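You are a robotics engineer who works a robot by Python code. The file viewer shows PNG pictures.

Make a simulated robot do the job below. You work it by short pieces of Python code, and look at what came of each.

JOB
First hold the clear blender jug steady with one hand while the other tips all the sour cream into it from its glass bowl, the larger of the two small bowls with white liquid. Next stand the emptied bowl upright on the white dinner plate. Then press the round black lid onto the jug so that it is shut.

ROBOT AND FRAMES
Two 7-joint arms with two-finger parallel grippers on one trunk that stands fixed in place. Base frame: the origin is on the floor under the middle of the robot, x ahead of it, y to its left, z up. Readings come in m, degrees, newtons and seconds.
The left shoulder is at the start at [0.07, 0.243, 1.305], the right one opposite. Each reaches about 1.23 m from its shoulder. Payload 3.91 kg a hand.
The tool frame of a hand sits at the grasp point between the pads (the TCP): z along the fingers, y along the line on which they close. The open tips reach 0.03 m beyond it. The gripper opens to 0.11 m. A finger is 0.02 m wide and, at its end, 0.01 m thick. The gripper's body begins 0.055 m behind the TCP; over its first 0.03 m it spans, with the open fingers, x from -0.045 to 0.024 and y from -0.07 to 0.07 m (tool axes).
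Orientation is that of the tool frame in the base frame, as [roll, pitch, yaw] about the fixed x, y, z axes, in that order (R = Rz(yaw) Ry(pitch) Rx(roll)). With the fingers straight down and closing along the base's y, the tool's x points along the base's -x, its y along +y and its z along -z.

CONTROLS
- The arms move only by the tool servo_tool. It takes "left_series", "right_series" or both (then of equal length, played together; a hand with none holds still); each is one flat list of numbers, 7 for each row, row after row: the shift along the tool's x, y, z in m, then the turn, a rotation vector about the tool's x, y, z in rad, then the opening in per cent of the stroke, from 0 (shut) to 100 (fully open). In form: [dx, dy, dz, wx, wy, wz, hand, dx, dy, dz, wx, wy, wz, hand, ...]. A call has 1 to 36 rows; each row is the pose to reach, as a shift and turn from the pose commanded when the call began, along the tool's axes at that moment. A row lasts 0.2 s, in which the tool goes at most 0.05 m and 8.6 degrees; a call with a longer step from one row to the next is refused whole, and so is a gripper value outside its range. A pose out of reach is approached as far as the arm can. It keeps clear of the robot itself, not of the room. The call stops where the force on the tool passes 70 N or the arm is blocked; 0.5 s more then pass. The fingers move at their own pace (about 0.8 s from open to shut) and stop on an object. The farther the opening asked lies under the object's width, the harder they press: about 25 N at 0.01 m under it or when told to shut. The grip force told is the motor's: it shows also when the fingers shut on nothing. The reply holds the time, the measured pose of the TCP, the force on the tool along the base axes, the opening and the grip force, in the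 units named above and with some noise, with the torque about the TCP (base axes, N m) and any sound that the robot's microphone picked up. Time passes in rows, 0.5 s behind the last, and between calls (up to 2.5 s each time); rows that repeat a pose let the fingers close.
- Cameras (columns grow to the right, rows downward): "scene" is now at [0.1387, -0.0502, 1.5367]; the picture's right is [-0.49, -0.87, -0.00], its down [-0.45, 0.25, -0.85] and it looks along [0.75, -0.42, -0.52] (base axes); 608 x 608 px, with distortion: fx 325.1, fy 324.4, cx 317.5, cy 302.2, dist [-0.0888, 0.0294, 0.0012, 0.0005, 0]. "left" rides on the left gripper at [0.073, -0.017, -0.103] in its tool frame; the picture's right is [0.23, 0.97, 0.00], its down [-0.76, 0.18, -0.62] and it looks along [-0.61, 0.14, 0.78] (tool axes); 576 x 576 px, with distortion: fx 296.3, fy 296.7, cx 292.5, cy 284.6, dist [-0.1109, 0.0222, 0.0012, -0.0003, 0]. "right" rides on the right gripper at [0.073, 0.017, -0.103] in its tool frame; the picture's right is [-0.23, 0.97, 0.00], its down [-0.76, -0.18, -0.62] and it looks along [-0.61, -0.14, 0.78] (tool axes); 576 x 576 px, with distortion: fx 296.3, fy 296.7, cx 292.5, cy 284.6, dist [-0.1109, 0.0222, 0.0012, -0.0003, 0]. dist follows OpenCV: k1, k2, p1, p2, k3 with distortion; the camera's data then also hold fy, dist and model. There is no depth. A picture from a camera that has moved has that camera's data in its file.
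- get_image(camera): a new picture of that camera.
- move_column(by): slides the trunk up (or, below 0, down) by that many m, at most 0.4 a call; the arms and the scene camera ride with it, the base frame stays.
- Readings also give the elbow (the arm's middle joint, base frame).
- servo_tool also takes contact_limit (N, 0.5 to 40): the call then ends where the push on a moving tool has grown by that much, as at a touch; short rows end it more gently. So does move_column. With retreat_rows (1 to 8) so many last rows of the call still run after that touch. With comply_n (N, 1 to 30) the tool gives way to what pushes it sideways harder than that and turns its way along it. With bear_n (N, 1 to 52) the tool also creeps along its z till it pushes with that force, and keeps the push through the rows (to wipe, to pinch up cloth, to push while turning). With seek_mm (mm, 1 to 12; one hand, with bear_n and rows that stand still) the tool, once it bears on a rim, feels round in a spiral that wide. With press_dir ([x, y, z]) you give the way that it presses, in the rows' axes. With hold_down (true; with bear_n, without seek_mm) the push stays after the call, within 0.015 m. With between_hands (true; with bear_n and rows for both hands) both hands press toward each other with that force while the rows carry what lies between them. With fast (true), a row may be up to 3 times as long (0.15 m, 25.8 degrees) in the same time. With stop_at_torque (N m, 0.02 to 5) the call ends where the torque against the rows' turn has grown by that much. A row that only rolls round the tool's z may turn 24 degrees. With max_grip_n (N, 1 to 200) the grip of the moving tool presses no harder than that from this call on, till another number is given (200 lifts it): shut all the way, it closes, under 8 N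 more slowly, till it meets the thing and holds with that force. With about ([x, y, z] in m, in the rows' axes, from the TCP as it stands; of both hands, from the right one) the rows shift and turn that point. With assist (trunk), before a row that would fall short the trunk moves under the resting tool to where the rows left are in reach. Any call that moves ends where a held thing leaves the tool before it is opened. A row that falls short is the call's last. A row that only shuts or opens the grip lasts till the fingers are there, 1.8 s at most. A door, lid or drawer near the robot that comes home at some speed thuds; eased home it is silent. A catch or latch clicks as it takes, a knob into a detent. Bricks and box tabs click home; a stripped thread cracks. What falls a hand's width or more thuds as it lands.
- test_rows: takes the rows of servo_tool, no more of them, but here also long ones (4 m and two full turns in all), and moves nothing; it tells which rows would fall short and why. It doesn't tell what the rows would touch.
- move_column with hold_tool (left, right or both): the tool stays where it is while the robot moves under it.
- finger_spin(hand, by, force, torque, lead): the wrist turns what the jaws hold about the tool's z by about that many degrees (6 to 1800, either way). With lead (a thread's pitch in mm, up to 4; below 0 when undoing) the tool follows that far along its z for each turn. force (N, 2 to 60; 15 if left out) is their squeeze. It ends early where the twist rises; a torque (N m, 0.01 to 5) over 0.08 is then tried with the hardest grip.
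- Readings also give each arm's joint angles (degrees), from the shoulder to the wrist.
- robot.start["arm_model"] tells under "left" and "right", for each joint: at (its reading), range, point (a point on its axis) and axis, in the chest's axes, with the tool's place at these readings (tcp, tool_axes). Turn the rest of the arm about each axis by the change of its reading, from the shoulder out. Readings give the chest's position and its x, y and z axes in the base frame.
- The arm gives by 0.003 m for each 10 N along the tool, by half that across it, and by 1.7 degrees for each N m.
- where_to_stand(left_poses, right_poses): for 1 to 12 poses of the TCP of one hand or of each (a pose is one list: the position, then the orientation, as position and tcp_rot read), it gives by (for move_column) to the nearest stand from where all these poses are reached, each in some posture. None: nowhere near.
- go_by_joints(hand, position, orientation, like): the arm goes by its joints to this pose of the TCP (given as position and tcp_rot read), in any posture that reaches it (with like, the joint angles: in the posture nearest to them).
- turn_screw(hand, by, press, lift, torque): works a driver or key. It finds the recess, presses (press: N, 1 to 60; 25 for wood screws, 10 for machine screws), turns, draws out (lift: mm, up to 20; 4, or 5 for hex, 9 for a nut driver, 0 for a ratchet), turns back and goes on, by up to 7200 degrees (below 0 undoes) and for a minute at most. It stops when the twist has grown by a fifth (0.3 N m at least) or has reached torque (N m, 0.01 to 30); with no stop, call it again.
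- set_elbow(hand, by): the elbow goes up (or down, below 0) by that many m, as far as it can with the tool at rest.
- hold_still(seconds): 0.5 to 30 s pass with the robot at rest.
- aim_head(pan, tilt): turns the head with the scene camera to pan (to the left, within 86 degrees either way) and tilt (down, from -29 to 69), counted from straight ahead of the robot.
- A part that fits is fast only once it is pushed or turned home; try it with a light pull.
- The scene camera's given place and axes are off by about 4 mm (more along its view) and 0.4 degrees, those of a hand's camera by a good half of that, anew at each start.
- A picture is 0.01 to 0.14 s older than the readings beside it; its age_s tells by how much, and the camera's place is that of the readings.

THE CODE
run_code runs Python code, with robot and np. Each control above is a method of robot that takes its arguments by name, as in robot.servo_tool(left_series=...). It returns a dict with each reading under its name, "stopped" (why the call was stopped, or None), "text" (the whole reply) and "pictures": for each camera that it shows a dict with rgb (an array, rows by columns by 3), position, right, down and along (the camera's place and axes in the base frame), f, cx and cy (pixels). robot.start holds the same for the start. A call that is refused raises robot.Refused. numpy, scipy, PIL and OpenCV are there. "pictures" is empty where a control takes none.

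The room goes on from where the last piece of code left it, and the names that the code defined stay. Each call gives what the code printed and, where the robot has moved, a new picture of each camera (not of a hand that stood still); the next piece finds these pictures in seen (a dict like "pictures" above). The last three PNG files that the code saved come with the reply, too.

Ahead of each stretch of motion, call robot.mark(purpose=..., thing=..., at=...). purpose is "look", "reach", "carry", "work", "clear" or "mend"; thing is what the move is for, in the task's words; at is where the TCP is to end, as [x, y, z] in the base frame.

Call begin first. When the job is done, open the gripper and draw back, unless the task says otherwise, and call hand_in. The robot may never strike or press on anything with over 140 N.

Request:
begin()

```text
The code runs in /workdir/runs/start0.
clock: 0.0
left_position: [0.4402, -0.0729, 1.7023]
left_tcp_rot: [-179.9, 0.0, -180.0]
left_contact_force: [0.3, 0.1, -0.3]
left_wrist_torque: [-0.01, 0.01, -0.05]
left_gripper_width: 0.1103
left_gripper_force: 0.1
left_joint angles: [130.7, 17.7, -66.5, 95.2, -43.2, 115.0, -82.9]
left_elbow: [0.4595, 0.3725, 1.6578]
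right_position: [0.4808, -0.629, 1.6918]
right_tcp_rot: [180.0, 0.0, 179.8]
right_contact_force: [-0.3, 0.6, 0.3]
right_wrist_torque: [0.03, 0.04, -0.01]
right_gripper_width: 0.1102
right_gripper_force: 0.0
right_joint angles: [12.4, 128.4, 15.5, 87.8, 130.7, -115.5, 8.6]
right_elbow: [0.0308, -0.6607, 1.6484]
trunk travel left (down, up): [-0.75, 0.19]
chest position: [0.0076, -0.0049, 1.3047]
chest axes: [[1.0, -0.0002, -0.006], [0.0002, 1.0, 0.0038], [0.006, -0.0038, 1.0]]
head pan, tilt: [-29.1, 30.9]
at 0 s; pictures: scene, right, left
```

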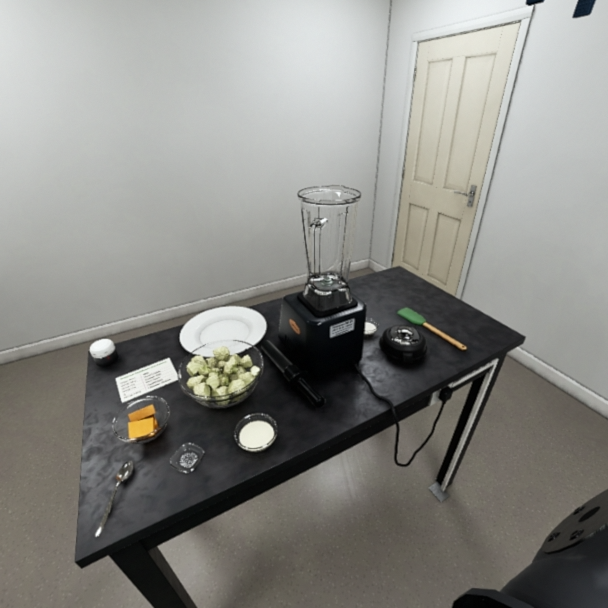

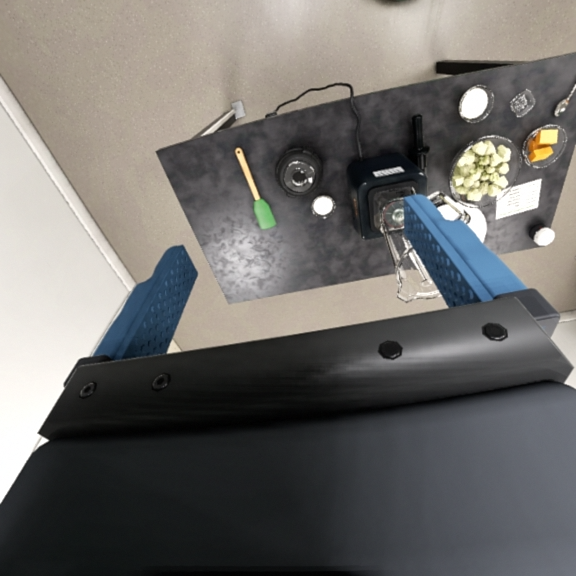

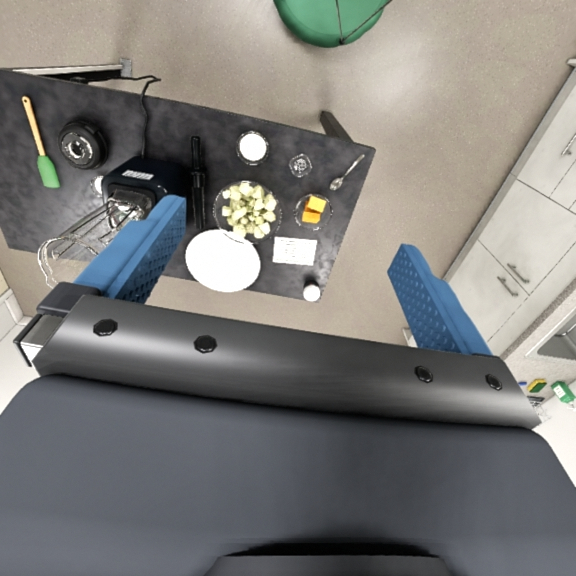

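```python
import numpy as np, cv2, json
from PIL import Image
s=robot.start
print(s.keys())
for k,v in s.items():
    if k not in('pictures',): print(k, v if k!='text' else '')
for c,p in s['pictures'].items():
    print(c,{k:(v if k!='rgb' else v.shape) for k,v in p.items()})
def crop(p,box,name,scale=4):
    im=Image.fromarray(np.asarray(p['rgb']).astype(np.uint8)).crop(box)
    im=im.resize((im.width*scale,im.height*scale),Image.LANCZOS); im.save(name)
P0=s['pictures']
crop(P0['scene'],(220,160,480,440),'a.png',4)
crop(P0['right'],(220,80,520,320),'b.png',4)
crop(P0['left'],(0,90,330,320),'c.png',4)
```

```text
dict_keys(['stopped', 'text', 'clock', 'left_position', 'left_tcp_rot', 'left_contact_force', 'left_wrist_torque', 'left_gripper_width', 'left_gripper_force', 'left_joint angles', 'left_elbow', 'right_position', 'right_tcp_rot', 'right_contact_force', 'right_wrist_torque', 'right_gripper_width', 'right_gripper_force', 'right_joint angles', 'right_elbow', 'trunk travel left (down, up)', 'chest position', 'chest axes', 'head pan, tilt', 'pictures', 'arm_model'])
stopped None
text 
clock 0.0
left_position [0.4402, -0.0729, 1.7023]
left_tcp_rot [-179.9, 0.0, -180.0]
left_contact_force [0.3, 0.1, -0.3]
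left_wrist_torque [-0.01, 0.01, -0.05]
left_gripper_width 0.1103
left_gripper_force 0.1
left_joint angles [130.7, 17.7, -66.5, 95.2, -43.2, 115.0, -82.9]
left_elbow [0.4595, 0.3725, 1.6578]
right_position [0.4808, -0.629, 1.6918]
right_tcp_rot [180.0, 0.0, 179.8]
right_contact_force [-0.3, 0.6, 0.3]
right_wrist_torque [0.03, 0.04, -0.01]
right_gripper_width 0.1102
right_gripper_force 0.0
right_joint angles [12.4, 128.4, 15.5, 87.8, 130.7, -115.5, 8.6]
right_elbow [0.0308, -0.6607, 1.6484]
trunk travel left (down, up) [-0.75, 0.19]
chest position [0.0076, -0.0049, 1.3047]
chest axes [[1.0, -0.0002, -0.006], [0.0002, 1.0, 0.0038], [0.006, -0.0038, 1.0]]
head pan, tilt [-29.1, 30.9]
arm_model {'left': {'at': [130.75, 17.68, -66.53, 95.16, -43.25, 115.03, -82.91], 'range': [[-66.0, 170.0], [-23.0, 147.0], [-147.0, 147.0], [2.0, 144.0], [-164.0, 164.0], [-115.0, 115.0], [-172.0, 172.0]], 'point': [[0.0622, 0.1608, 0.0005], [0.0622, 0.2475, 0.0002], [0.1787, 0.2971, 0.1016], [0.4487, 0.3806, 0.3562], [0.4565, 0.2459, 0.4494], [0.417, -0.0583, 0.5948], [0.4176, -0.0587, 0.5398]], 'axis': [[0.0, -1.0, 0.0038], [-0.6572, 0.0029, 0.7537], [-0.7181, -0.3061, -0.625], [0.694, -0.3818, -0.6104], [0.1162, 0.8961, -0.4284], [0.9923, -0.1229, 0.0119], [-0.0111, 0.0073, 0.9999]], 'slides': [False, False, False, False, False, False, False], 'tcp': [0.4191, -0.0597, 0.4048], 'tool_axes': [[-0.9999, -0.0005, -0.0111], [-0.0004, 1.0, -0.0073], [0.0111, -0.0073, -0.9999]]}, 'right': {'at': [12.41, 128.45, 15.49, 87.76, 130.75, -115.47, 8.61], 'range': [[-66.0, 170.0], [-23.0, 147.0], [-147.0, 147.0], [2.0, 144.0], [-164.0, 164.0], [-115.0, 115.0], [-172.0, 172.0]], 'point': [[0.0622, -0.1509, 0.0017], [0.0622, -0.2375, 0.002], [0.04, -0.3642, 0.1009], [0.0212, -0.6536, 0.347], [0.1566, -0.6609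, 0.4393], [0.4579, -0.6144, 0.5885], [0.4586, -0.6148, 0.5335]], 'axis': [[0.0, -1.0, 0.0038], [-0.9754, -0.0008, -0.2207], [-0.1372, -0.7809, 0.6095], [-0.427, 0.6018, 0.6749], [0.8877, 0.137, 0.4395], [0.1484, -0.9889, 0.0086], [0.0117, -0.0069, -0.9999]], 'slides': [False, False, False, False, False, False, False], 'tcp': [0.4602, -0.6157, 0.3985], 'tool_axes': [[-0.9999, 0.0013, -0.0117], [0.0014, 1.0, -0.0069], [0.0117, -0.0069, -0.9999]]}}
scene {'position': array([ 0.1387, -0.0502,  1.5367]), 'right': array([-4.872e-01, -8.733e-01, -4.000e-04]), 'down': array([-0.4542,  0.2538, -0.854 ]), 'along': array([ 0.7459, -0.4159, -0.5203]), 'f': 325.1, 'cx': 317.5, 'cy': 302.2, 'fy': 324.4, 'dist': array([-0.0888,  0.0294,  0.0012,  0.0005,  0.    ]), 'model': 'radial', 'age_s': 0.029, 'rgb': (608, 608, 3)}
right {'position': array([ 0.4071, -0.6112,  1.7968]), 'right': array([0.229 , 0.9734, 0.    ]), 'down': array([ 0.7622, -0.1793,  0.6221]), 'along': array([ 0.6056, -0.1424, -0.7829]), 'f': 296.3, 'cx': 292.5, 'cy': 284.6, 'fy': 296.7, 'dist': array([-0.1109,  0.0222,  0.0012, -0.0003,  0.    ]), 'model': 'radial', 'age_s': 0.037, 'rgb': (576, 576, 3)}
left {'position': array([ 0.366 , -0.0904,  1.8074]), 'right': array([-0.2279,  0.9737,  0.0012]), 'down': array([0.7614, 0.1774, 0.6235]), 'along': array([ 0.6069,  0.1431, -0.7818]), 'f': 296.3, 'cx': 292.5, 'cy': 284.6, 'fy': 296.7, 'dist': array([-0.1109,  0.0222,  0.0012, -0.0003,  0.    ]), 'model': 'radial', 'age_s': 0.037, 'rgb': (576, 576, 3)}
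at 0 s; pictures: a.png, b.png, c.png
```

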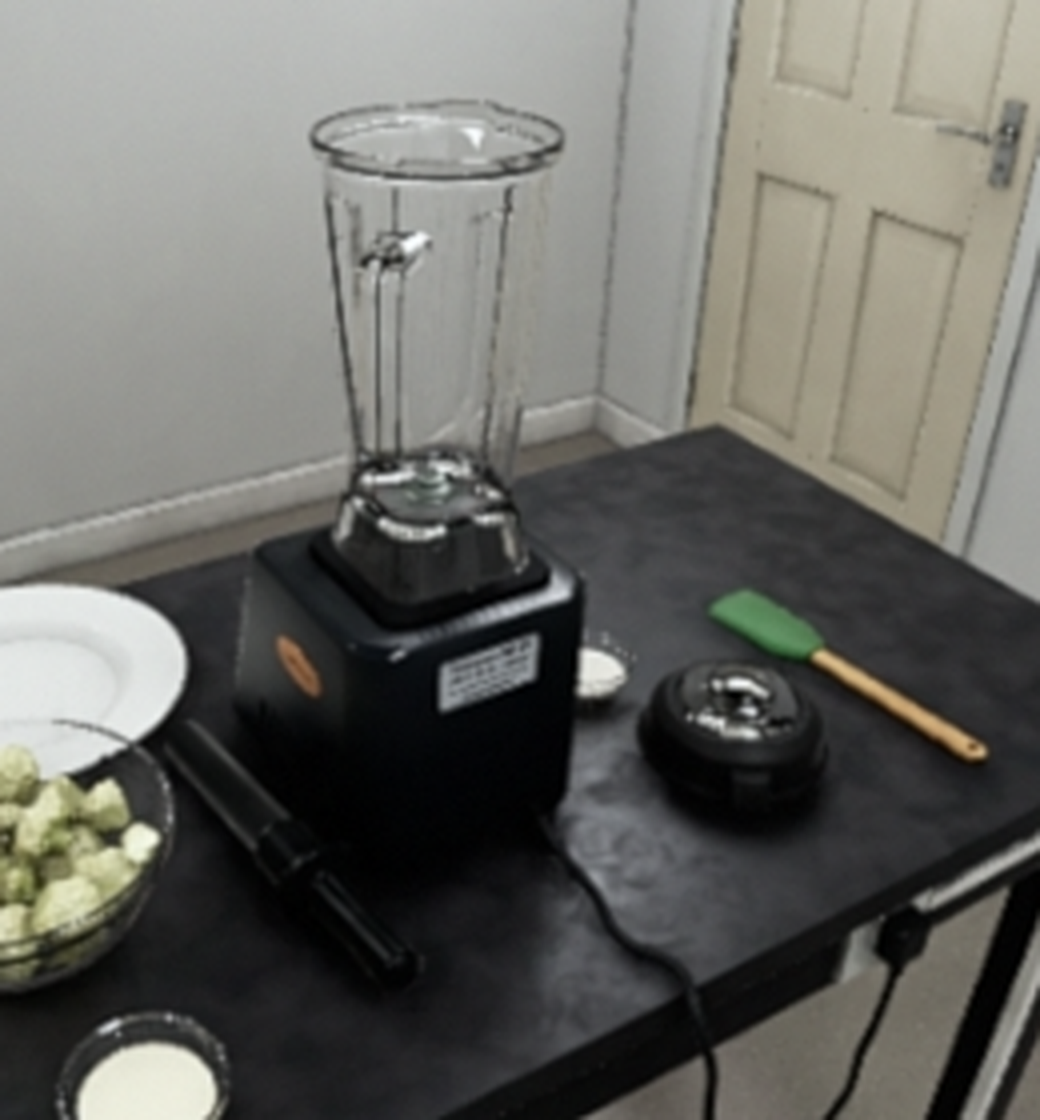

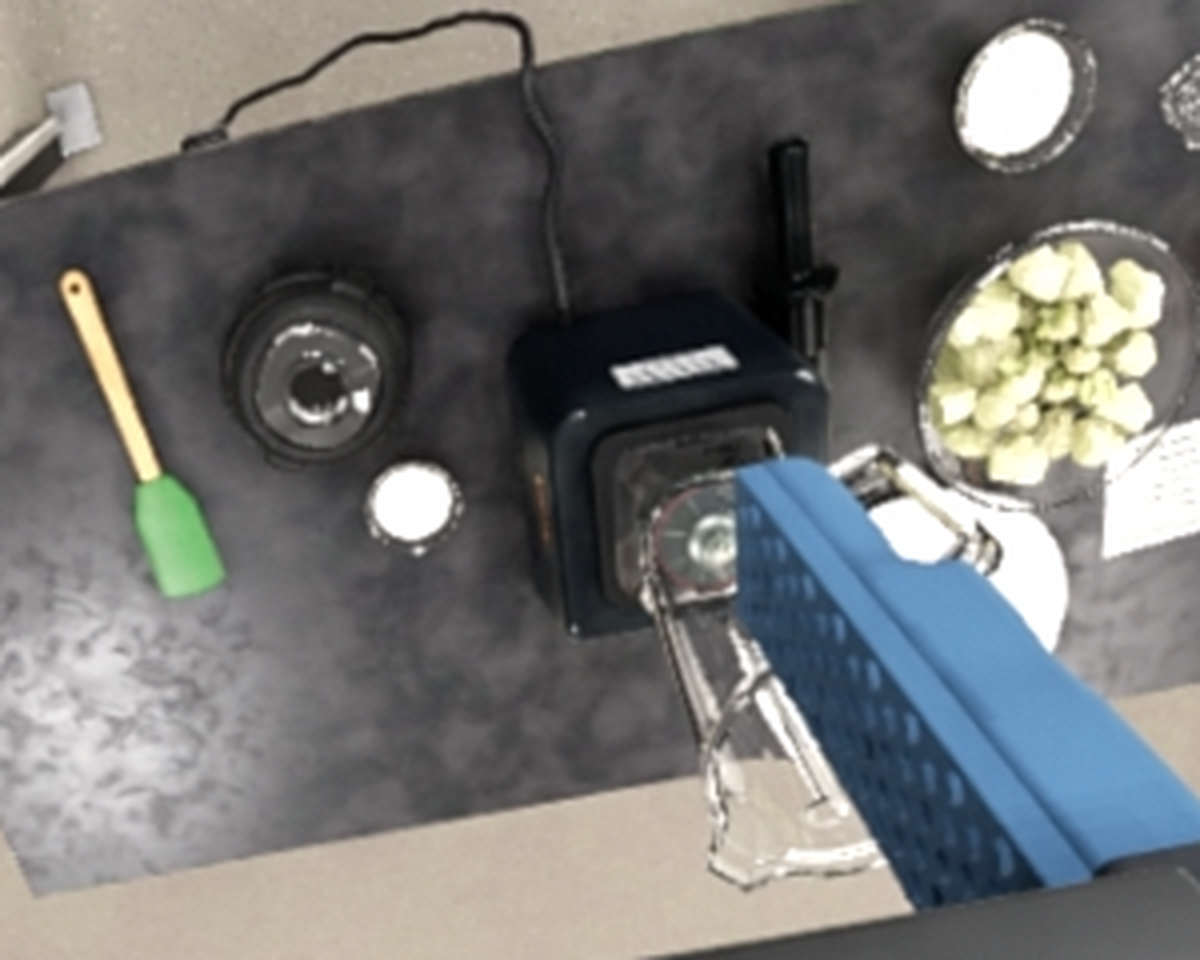

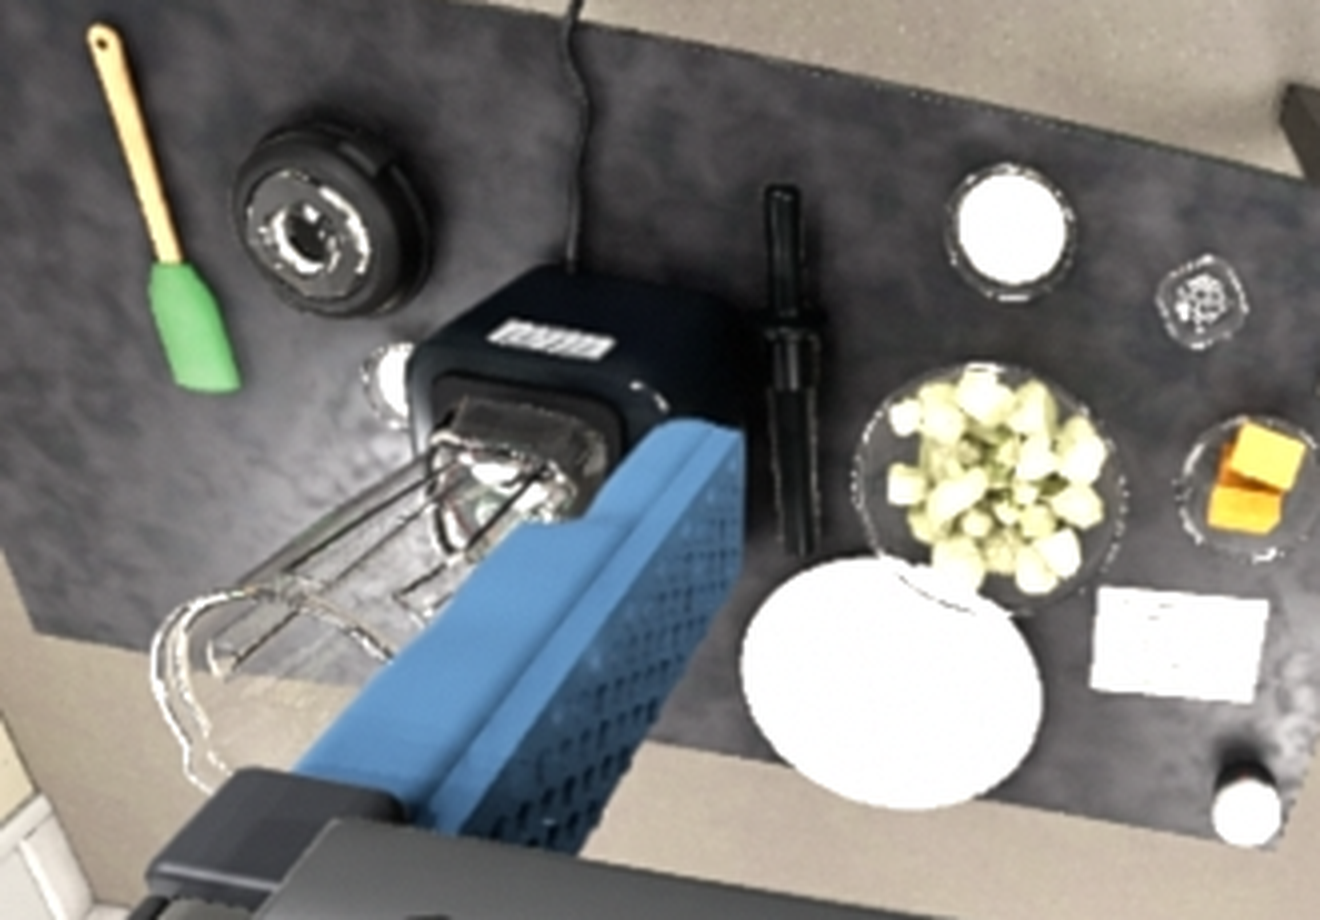

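```python
from scipy.spatial.transform import Rotation as Rot
from scipy.optimize import least_squares
np.set_printoptions(precision=4,suppress=True,linewidth=150)
def K(p): return np.array([[p['f'],0,p['cx']],[0,p.get('fy',p['f']),p['cy']],[0,0,1.]])
def Rc(p):
    M=np.array([p['right'],p['down'],p['along']]).T
    u,_,vt=np.linalg.svd(M); return u@vt
def ray(p,uv):
    n=cv2.undistortPointsIter(np.array([[uv]],float),K(p),np.array(p['dist'],float),None,None,(3,100,1e-10))[0,0]
    d=Rc(p)@np.array([n[0],n[1],1]); return d/np.linalg.norm(d)
def proj(p,X):
    X=np.atleast_2d(np.array(X,float)); c=(X-p['position'])@Rc(p)
    return cv2.projectPoints(c.reshape(-1,1,3),np.zeros(3),np.zeros(3),K(p),np.array(p['dist'],float))[0].reshape(-1,2)
def onz(p,uv,z):
    d=ray(p,uv); t=(z-p['position'][2])/d[2]; return p['position']+t*d
def tri(obs):
    A=np.zeros((3,3));b=np.zeros(3)
    for p,uv in obs:
        d=ray(p,uv);M=np.eye(3)-np.outer(d,d);A+=M;b+=M@p['position']
    X=np.linalg.solve(A,b)
    return X,[np.round(proj(p,X)[0]-uv,1) for p,uv in obs]
def avg(cam,n=8):
    ims=[];
    for i in range(n):
        r=robot.get_image(camera=cam); p=r['pictures'][cam]; ims.append(p['rgb'].astype(float))
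    q=dict(p); q['rgb']=np.mean(ims,0); return q
def show(p,box,name,scale=6,gamma=1.0,pts=None,grid=10,lines=None):
    x0,y0,x1,y1=box
    a=np.asarray(p['rgb'],float)/255
    a=(np.clip(a,0,1)**gamma*255)
    M=np.array([[scale,0,(-x0+0.5)*scale-0.5],[0,scale,(-y0+0.5)*scale-0.5]],float)
    im=cv2.warpAffine(a.astype(np.float32),M,(int((x1-x0)*scale),int((y1-y0)*scale)),flags=cv2.INTER_CUBIC)
    im=np.ascontiguousarray(np.clip(im,0,255).astype(np.uint8))
    f=lambda uv:(int(round((uv[0]-x0+0.5)*scale-0.5)),int(round((uv[1]-y0+0.5)*scale-0.5)))
    if grid:
        for x in range((x0//grid+1)*grid,x1,grid):
            X=f((x,0))[0]; cv2.line(im,(X,0),(X,8),(255,0,0),1); 
            if (x//grid)%2==0: cv2.putText(im,str(x),(X-12,20),0,0.4,(255,0,0),1)
        for y in range((y0//grid+1)*grid,y1,grid):
            Y=f((0,y))[1]; cv2.line(im,(0,Y),(8,Y),(255,0,0),1)
            if (y//grid)%2==0: cv2.putText(im,str(y),(10,Y+4),0,0.4,(255,0,0),1)
    if pts is not None:
        for uv in pts: cv2.circle(im,f(uv),2,(255,0,255),-1)
    if lines is not None:
        for k,L in enumerate(lines):
            col=[(255,0,0),(0,255,0),(0,128,255),(255,255,0),(255,0,255),(0,255,255)][k%6]
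            for uv in L: cv2.circle(im,f(uv),1,col,-1)
    Image.fromarray(im).save(name)
S0=avg('scene');R0=avg('right');L0=avg('left')
print(robot.get_image(camera='scene')['clock'] if 'clock' in robot.get_image(camera='scene') else None)
for p in (S0,R0,L0): print(p['position'],p['along'])
show(S0,(270,170,400,320),'a.png',8)
show(S0,(350,300,450,380),'b.png',10,gamma=0.55)
show(S0,(160,290,300,470),'c.png',6,gamma=0.8)
```

```text
None
[ 0.1387 -0.0502  1.5367] [ 0.7459 -0.4159 -0.5203]
[ 0.4071 -0.6112  1.7968] [ 0.6056 -0.1424 -0.7829]
[ 0.366  -0.0904  1.8074] [ 0.6069  0.1431 -0.7818]
at 0 s; pictures: a.png, b.png, c.png
```

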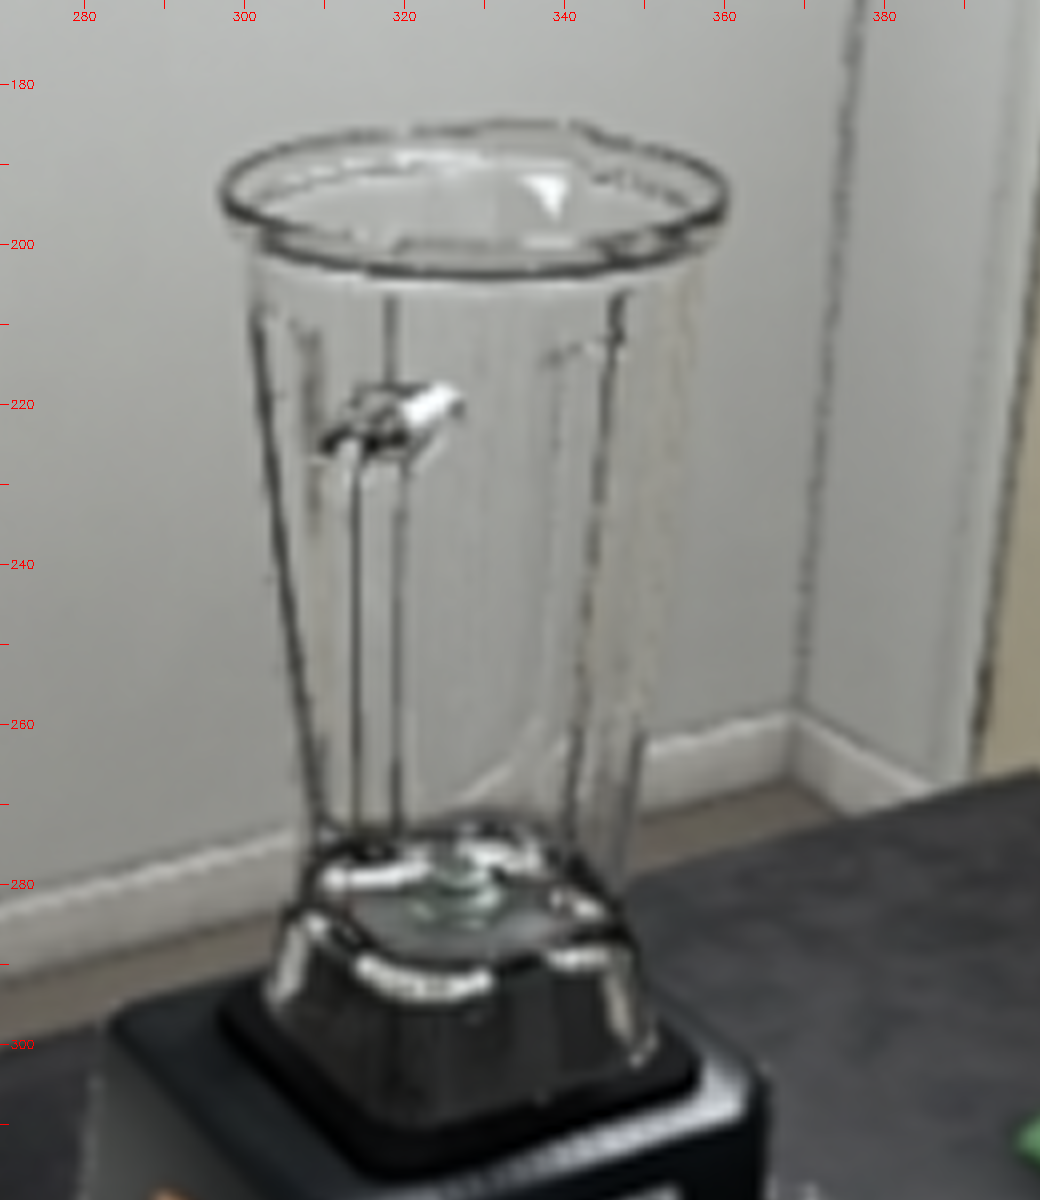

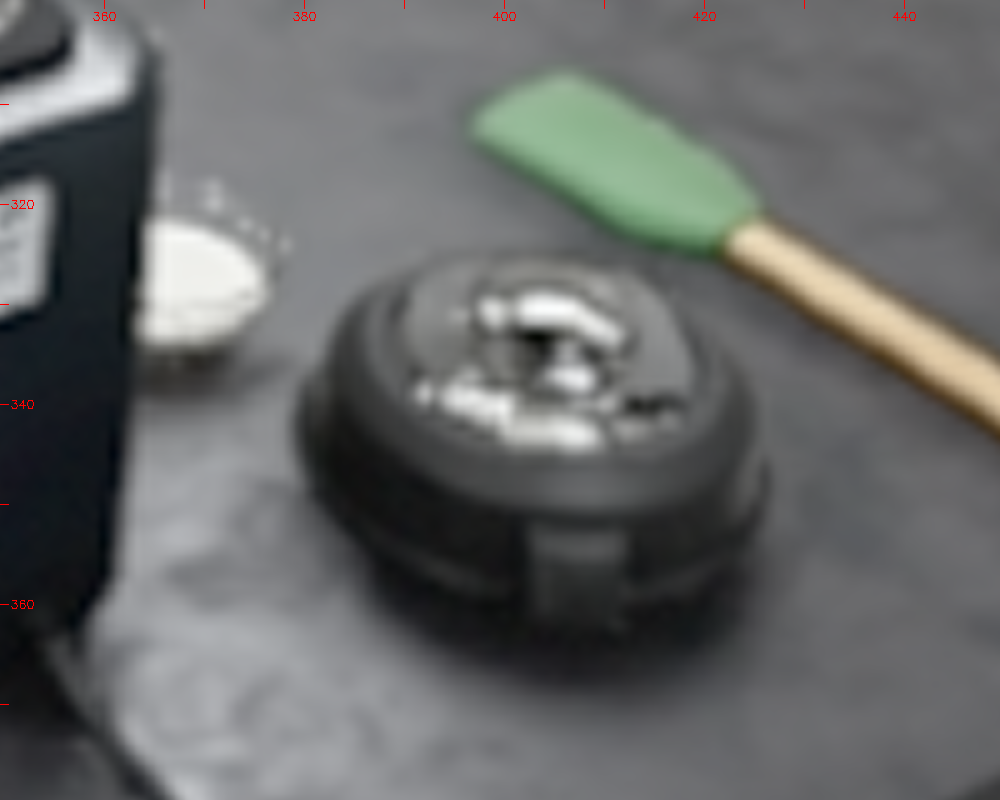

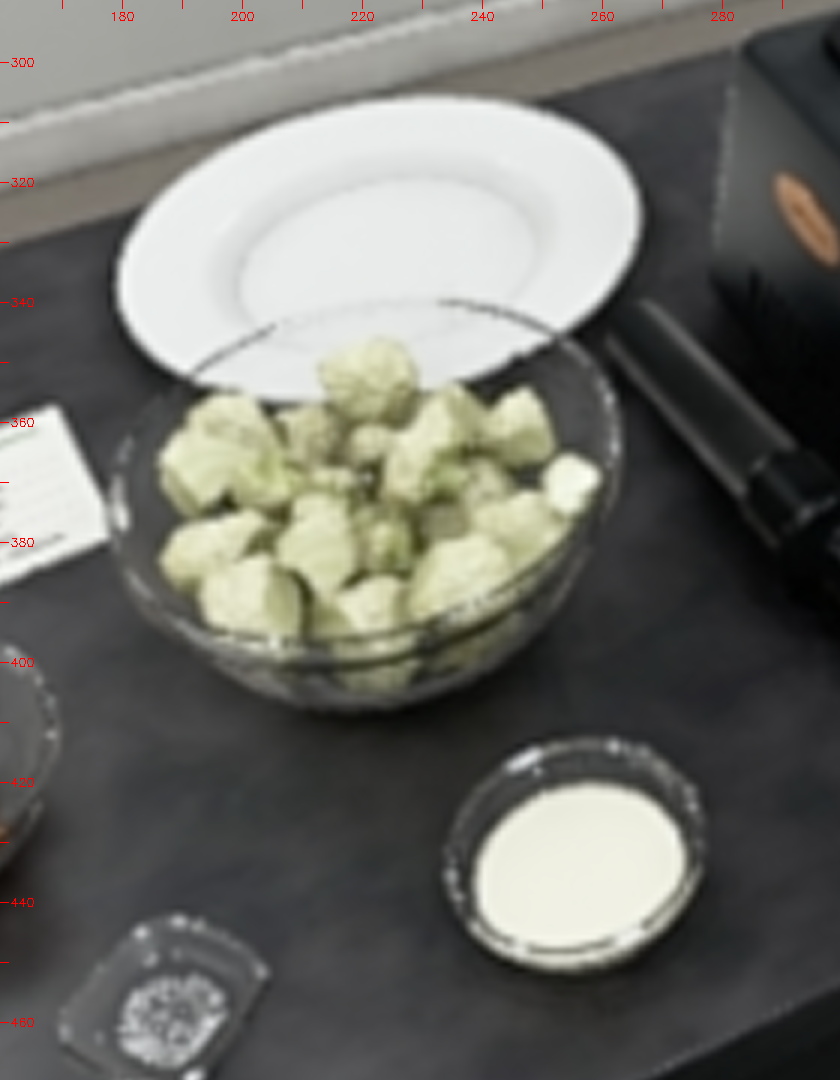

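```python
show(R0,(360,170,490,320),'a.png',8,gamma=0.9)
show(L0,(20,160,150,300),'b.png',8,gamma=0.9)
show(R0,(265,135,345,225),'c.png',11,gamma=0.6)
```

```text
at 0 s; pictures: a.png, b.png, c.png
```

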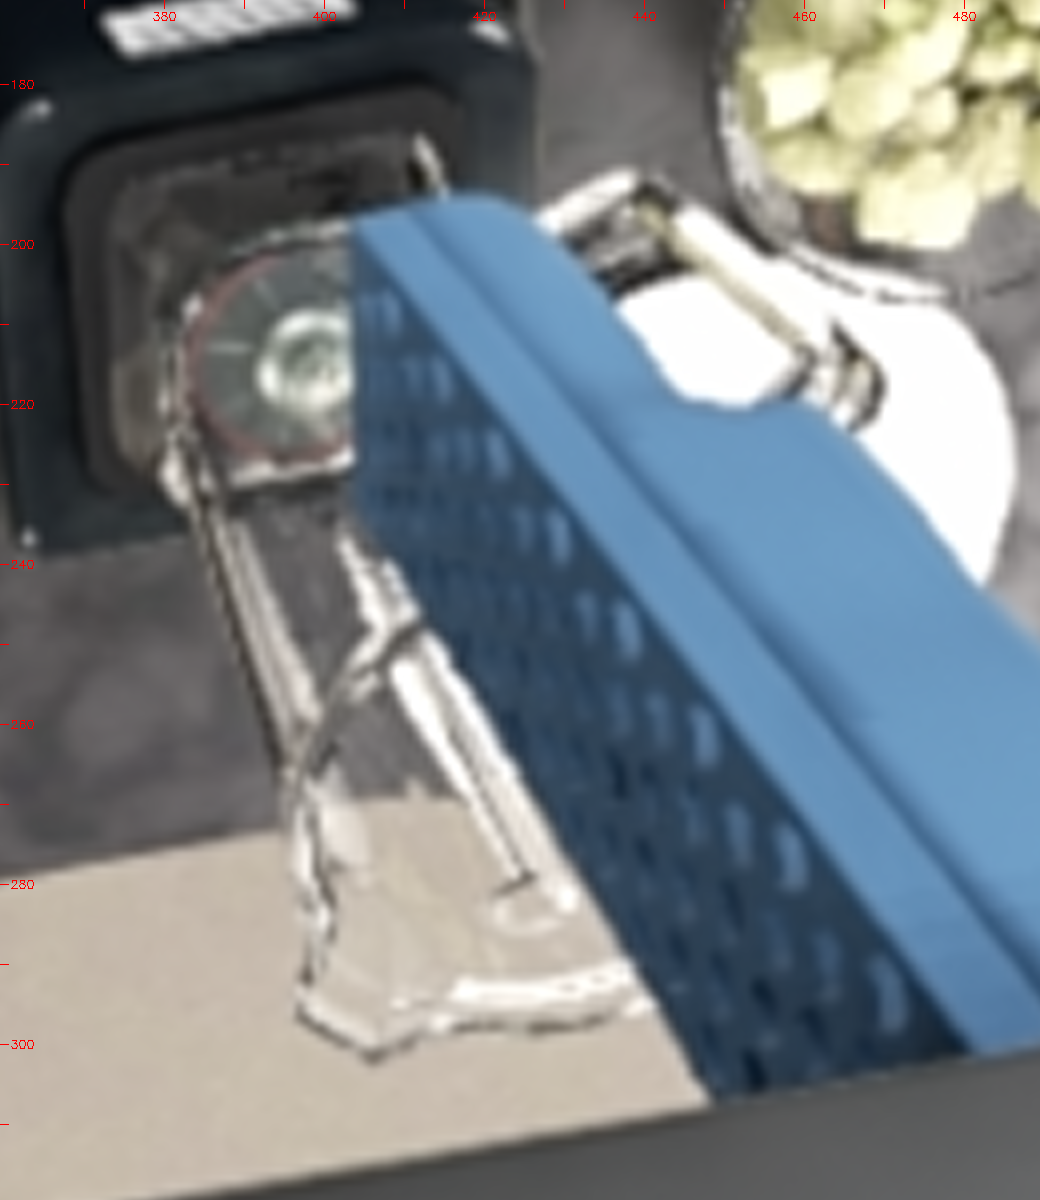

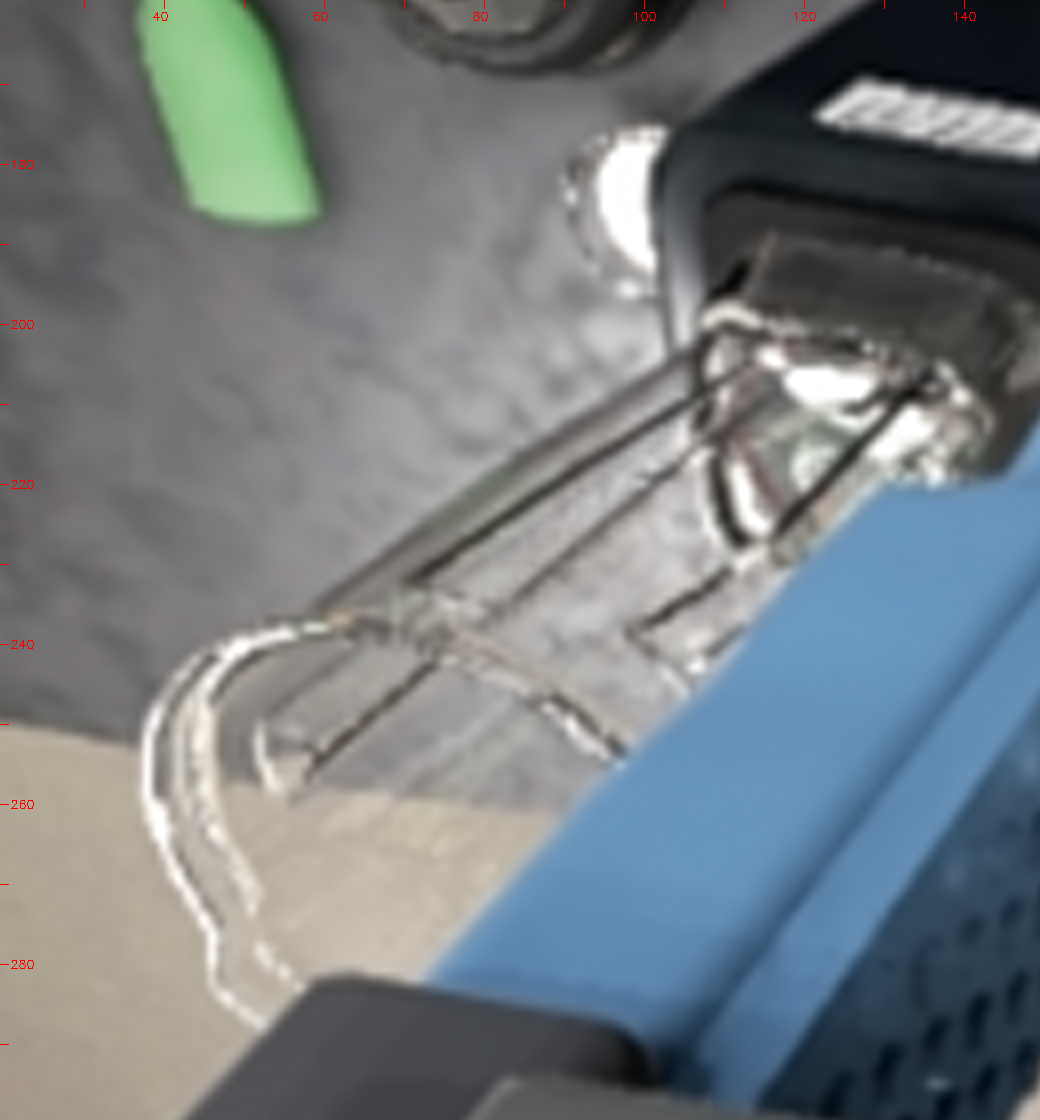

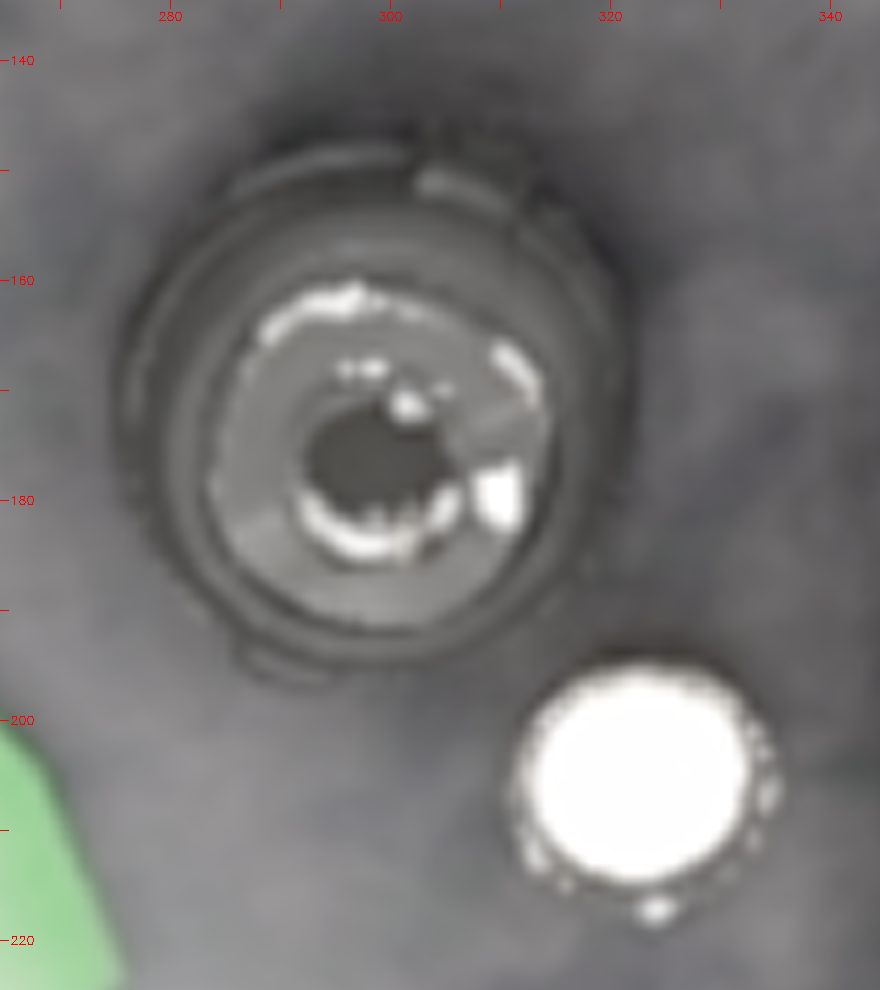

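```python
show(R0,(445,75,505,135),'a.png',14,gamma=0.9)
show(L0,(225,120,285,180),'b.png',14,gamma=0.9)
show(L0,(45,108,125,188),'c.png',12,gamma=0.6)
```

```text
at 0 s; pictures: a.png, b.png, c.png
```

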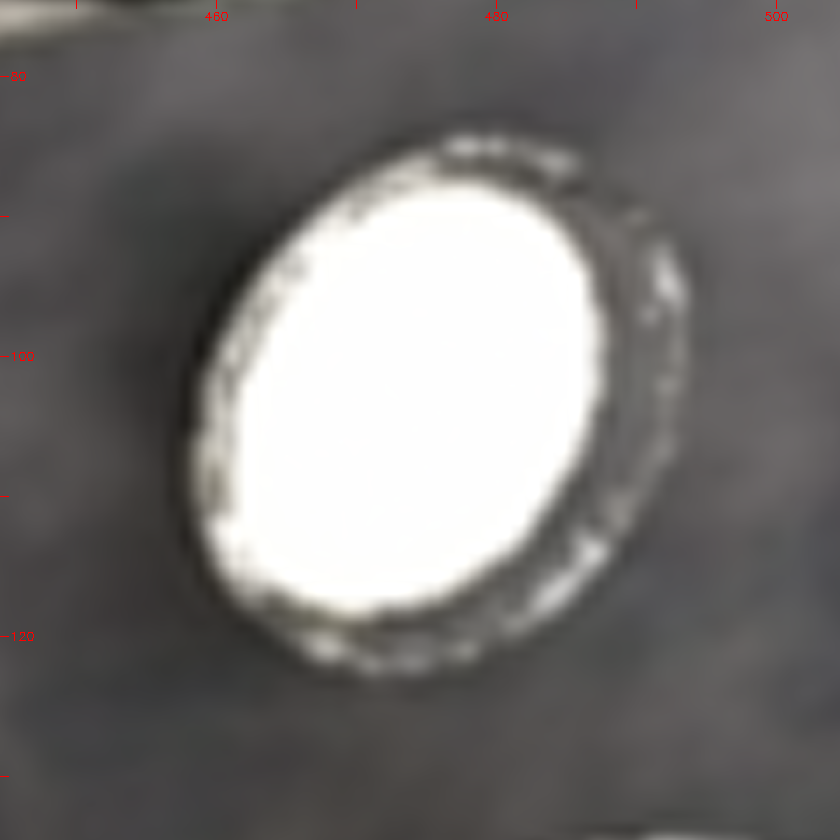

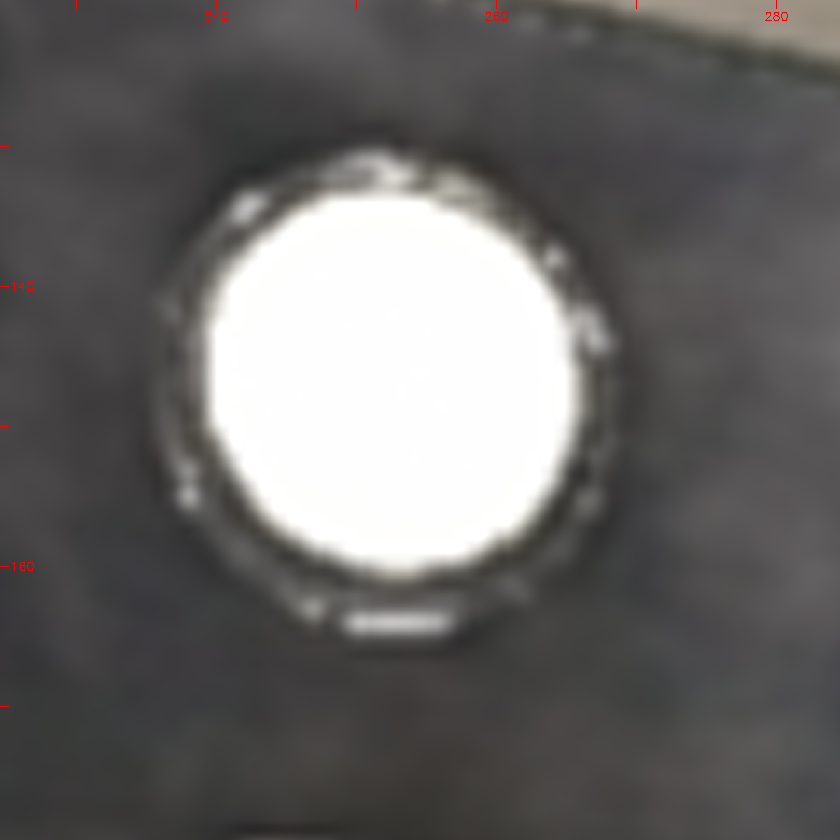

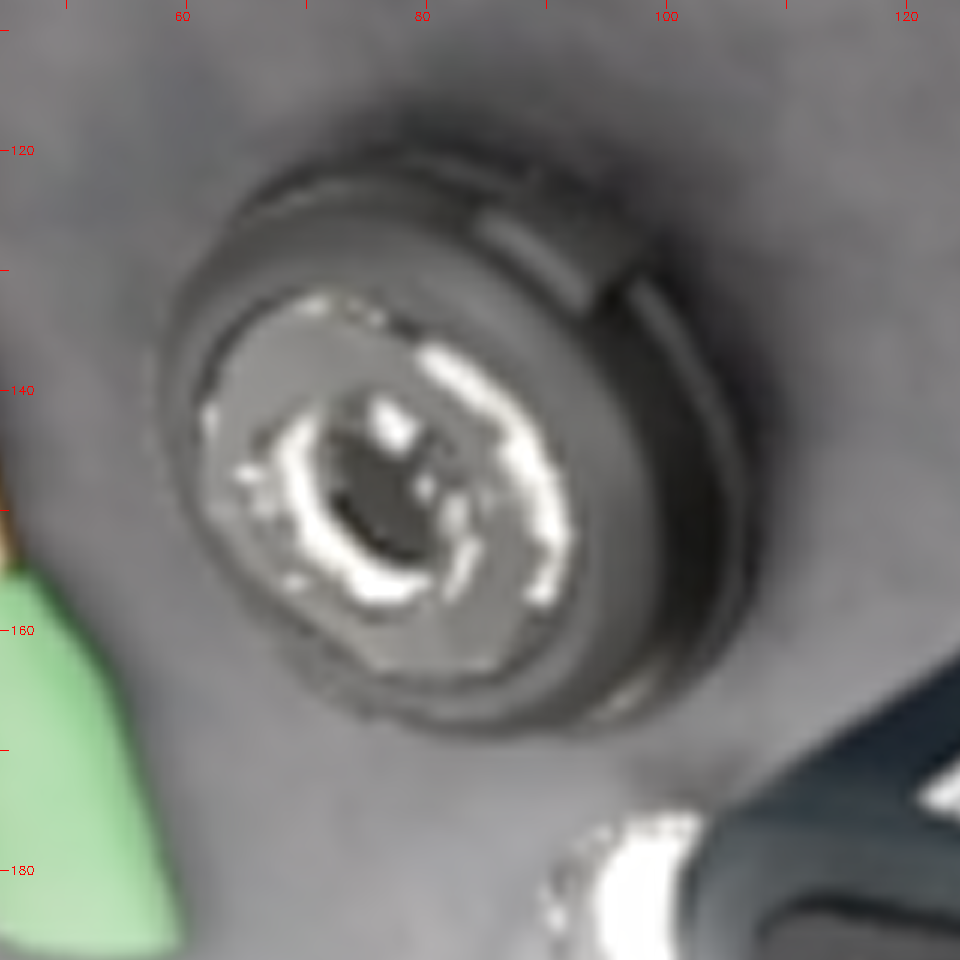

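```python
def tiles(items,name,half=14,scale=10,gamma=0.8,cols=4):
    ims=[]
    for p,(u,v) in items:
        u=int(round(u));v=int(round(v))
        show(p,(u-half,v-half,u+half,v+half),'/tmp/t.png',scale,gamma,grid=0)
        im=np.array(Image.open('/tmp/t.png')).copy()
        c=int((half+0.5)*scale-0.5)
        for k in range(-half,half,2):
            X=int((half+k+0.5)*scale-0.5); L=10 if k%10==0 else 4
            cv2.line(im,(X,0),(X,L),(255,0,0),1);cv2.line(im,(0,X),(L,X),(255,0,0),1)
        cv2.drawMarker(im,(c,c),(255,0,255),cv2.MARKER_CROSS,8,1)
        cv2.putText(im,f'{u},{v}',(14,26),0,0.5,(255,255,0),1)
        ims.append(im)
    while len(ims)%cols: ims.append(np.zeros_like(ims[0]))
    Image.fromarray(np.vstack([np.hstack(ims[i:i+cols]) for i in range(0,len(ims),cols)])).save(name)
tiles([(S0,(525,338)),(R0,(156,152)),(S0,(400,266)),(R0,(229,304)),
       (S0,(463,347)),(R0,(238,152)),(L0,(26,100)),(S0,(75,562)),
       (L0,(375,149)),(S0,(115,378)),(R0,(541,179)),(L0,(317,240))],'a.png')
tiles([(S0,(170,358)),(L0,(275,237)),(S0,(178,379)),(R0,(496,219)),(L0,(273,262)),(S0,(122,402)),(L0,(313,265)),(R0,(538,207)),
       (S0,(330,325)),(R0,(403,166)),(L0,(153,175)),(S0,(354,318))],'b.png')
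```

```text
at 0 s; pictures: a.png, t.png, b.png
```

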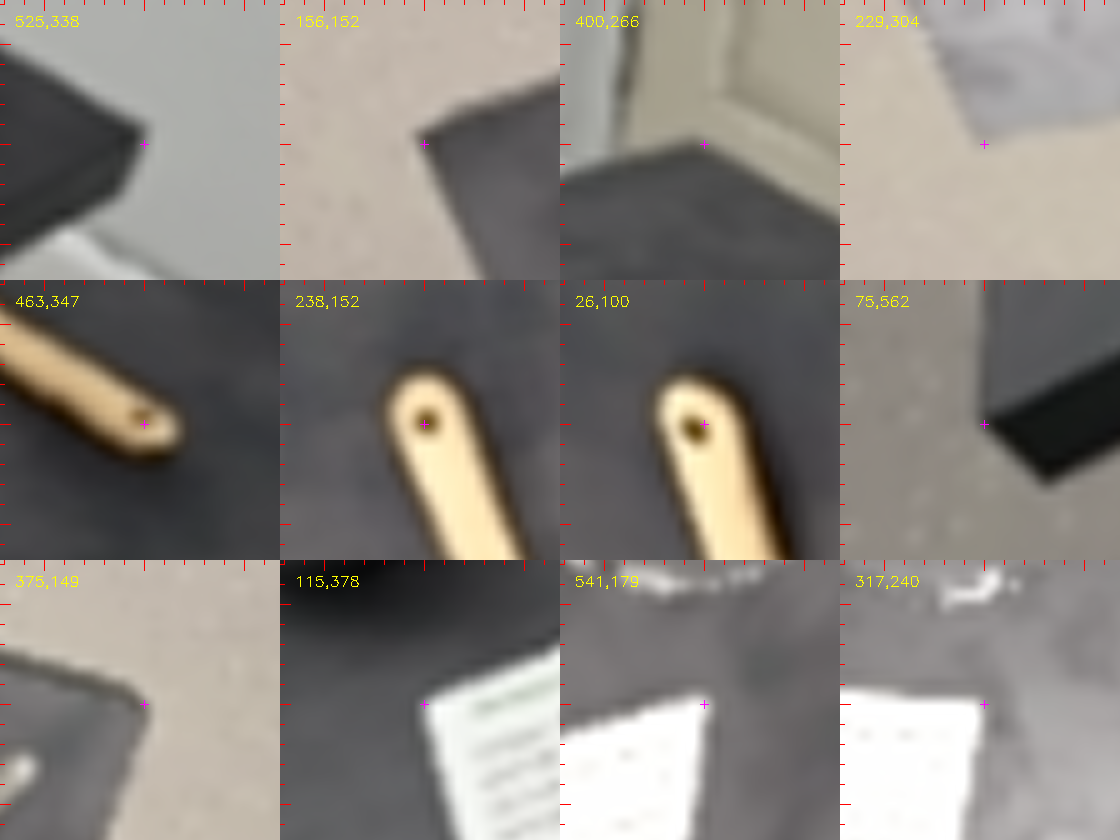

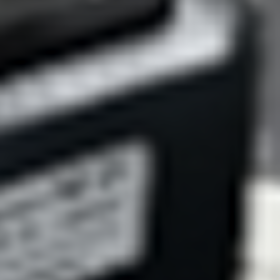

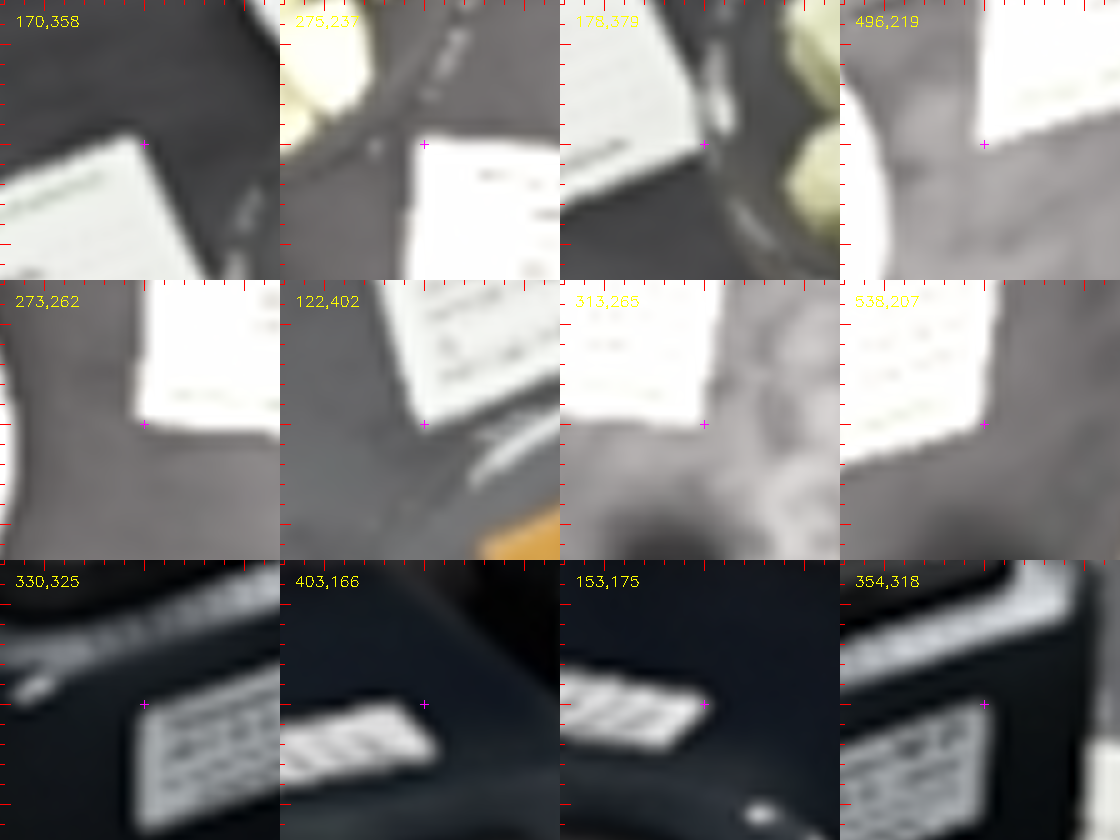

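```python
cams={'S':S0,'R':R0,'L':L0}
LM={
'c_nr':{'S':(525.4,336.6),'R':(155.2,151.0)},
'c_fr':{'S':(399.3,265.4),'R':(228.6,304.0)},
'hole':{'S':(462.8,346.4),'R':(238.2,151.7),'L':(25.0,100.4)},
'c_nl':{'S':(74.8,562),'L':(375.4,149.3)},
'k_fl':{'S':(114.9,377.7),'R':(538,207.2),'L':(312.8,265.3)},
'k_fr':{'S':(169.0,357.0),'R':(495.7,219.5),'L':(272.3,262.0)},
'k_nr':{'S':(178.2,379.2),'L':(274.3,236.2)},
'k_nl':{'S':(121.8,402.7),'R':(541.2,177.9),'L':(316.8,239.8)},
'lab_tl':{'S':(329.5,325.7),'R':(404.6,171.2),'L':(149.2,179.5)},
'lab_bl':{'S':(329.4,337.8),'R':(400.2,165.7),'L':(153.6,174.6)},
}
for k,v in LM.items():
    print(k,*tri([(cams[c],uv) for c,uv in v.items()]))
def adj(p,d):
    q=dict(p); R=Rot.from_rotvec(d[3:]).as_matrix()@Rc(p)
    q['position']=p['position']+d[:3]; q['right'],q['down'],q['along']=R.T; return q
names=list(LM); X0=np.array([tri([(cams[c],uv) for c,uv in LM[k].items()])[0] for k in names])
flat=[i for i,k in enumerate(names) if k[0] in 'ck']
def res(x):
    r=[];cs={c:adj(cams[c],x[6*i:6*i+6]) for i,c in enumerate('SRL')}
    X=x[19:].reshape(-1,3)
    for k,Xk in zip(names,X):
        for c,uv in LM[k].items(): r+=list((proj(cs[c],Xk)[0]-uv)/0.4)
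    for i,c in enumerate('SRL'):
        f=1 if c=='S' else 0.6
        r+=list(x[6*i:6*i+3]/(0.003*f))+list(x[6*i+3:6*i+6]/np.radians(0.3*f))
    r+=list((X[flat,2]-x[18])/0.001)
    return np.array(r)
sol=least_squares(res,np.r_[np.zeros(18),0.8,X0.ravel()],x_scale=0.01)
x=sol.x;print(sol.cost,'table',x[18]);
for i,c in enumerate('SRL'): print(c,x[6*i:6*i+3],np.degrees(x[6*i+3:6*i+6]))
for k,Xk in zip(names,x[19:].reshape(-1,3)): print(k,Xk)
cov=np.linalg.inv(sol.jac.T@sol.jac);print(np.sqrt(np.diag(cov))[18:28])
S,R_,L=[adj(cams[c],x[6*i:6*i+6]) for i,c in enumerate('SRL')]
dS,dR,dL=x[0:6],x[6:12],x[12:18]
ZT=x[18]
```

```text
c_nr [ 0.5217 -1.0499  0.9027] [array([1.4, 0.4]), array([1.1, 1.1])]
c_fr [ 1.1431 -1.0493  0.9025] [array([1. , 0.6]), array([1. , 0.9])]
hole [ 0.586  -0.8101  0.9121] [array([0.8, 0.8]), array([1.2, 1.2]), array([-1. , -0.5])]
c_nl [0.5184 0.2002 0.9013] [array([ 2.3, -1.2]), array([1.1, 0.1])]
k_fl [0.9643 0.1289 0.9016] [array([1.8, 1.1]), array([1.2, 0.5]), array([0.1, 0.4])]
k_fr [ 0.9828 -0.0206  0.9025] [array([1.6, 0.9]), array([1.1, 0.6]), array([0.2, 0.3])]
k_nr [ 0.87   -0.031   0.9103] [array([ 1.8, -0.4]), array([1.3, 0.4])]
k_nl [0.8573 0.1143 0.9002] [array([2.2, 1. ]), array([1.3, 0.4]), array([0.3, 0.5])]
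lab_tl [ 0.6858 -0.3911  1.0742] [array([0.9, 1.1]), array([1.1, 0.7]), array([-0.6,  0.3])]
lab_bl [ 0.6838 -0.3915  1.0391] [array([1.3, 0.8]), array([1.1, 1.2]), array([-0. , -0.1])]
9.728520082329108 table 0.8991154439339496
S [ 0.0019 -0.0017 -0.0035] [-0.1067  0.2888 -0.2085]
R [ 0.0006  0.0004 -0.0007] [ 0.0196 -0.0271  0.0716]
L [-0.0013  0.0002  0.002 ] [-0.0304  0.0922 -0.0749]
c_nr [ 0.5201 -1.0522  0.8991]
c_fr [ 1.141  -1.0511  0.8991]
hole [ 0.5838 -0.8114  0.9104]
c_nl [0.5162 0.198  0.8988]
k_fl [0.9628 0.1265 0.8993]
k_fr [ 0.9816 -0.0225  0.8994]
k_nr [ 0.8739 -0.0332  0.8991]
k_nl [0.8554 0.112  0.899 ]
lab_tl [ 0.684  -0.3924  1.0725]
lab_bl [ 0.6818 -0.3927  1.0376]
[0.0063 0.0031 0.0058 0.0062 0.0073 0.0063 0.0064 0.003  0.0039 0.0059]
at 0 s; pictures: none, as the robot has not moved
```

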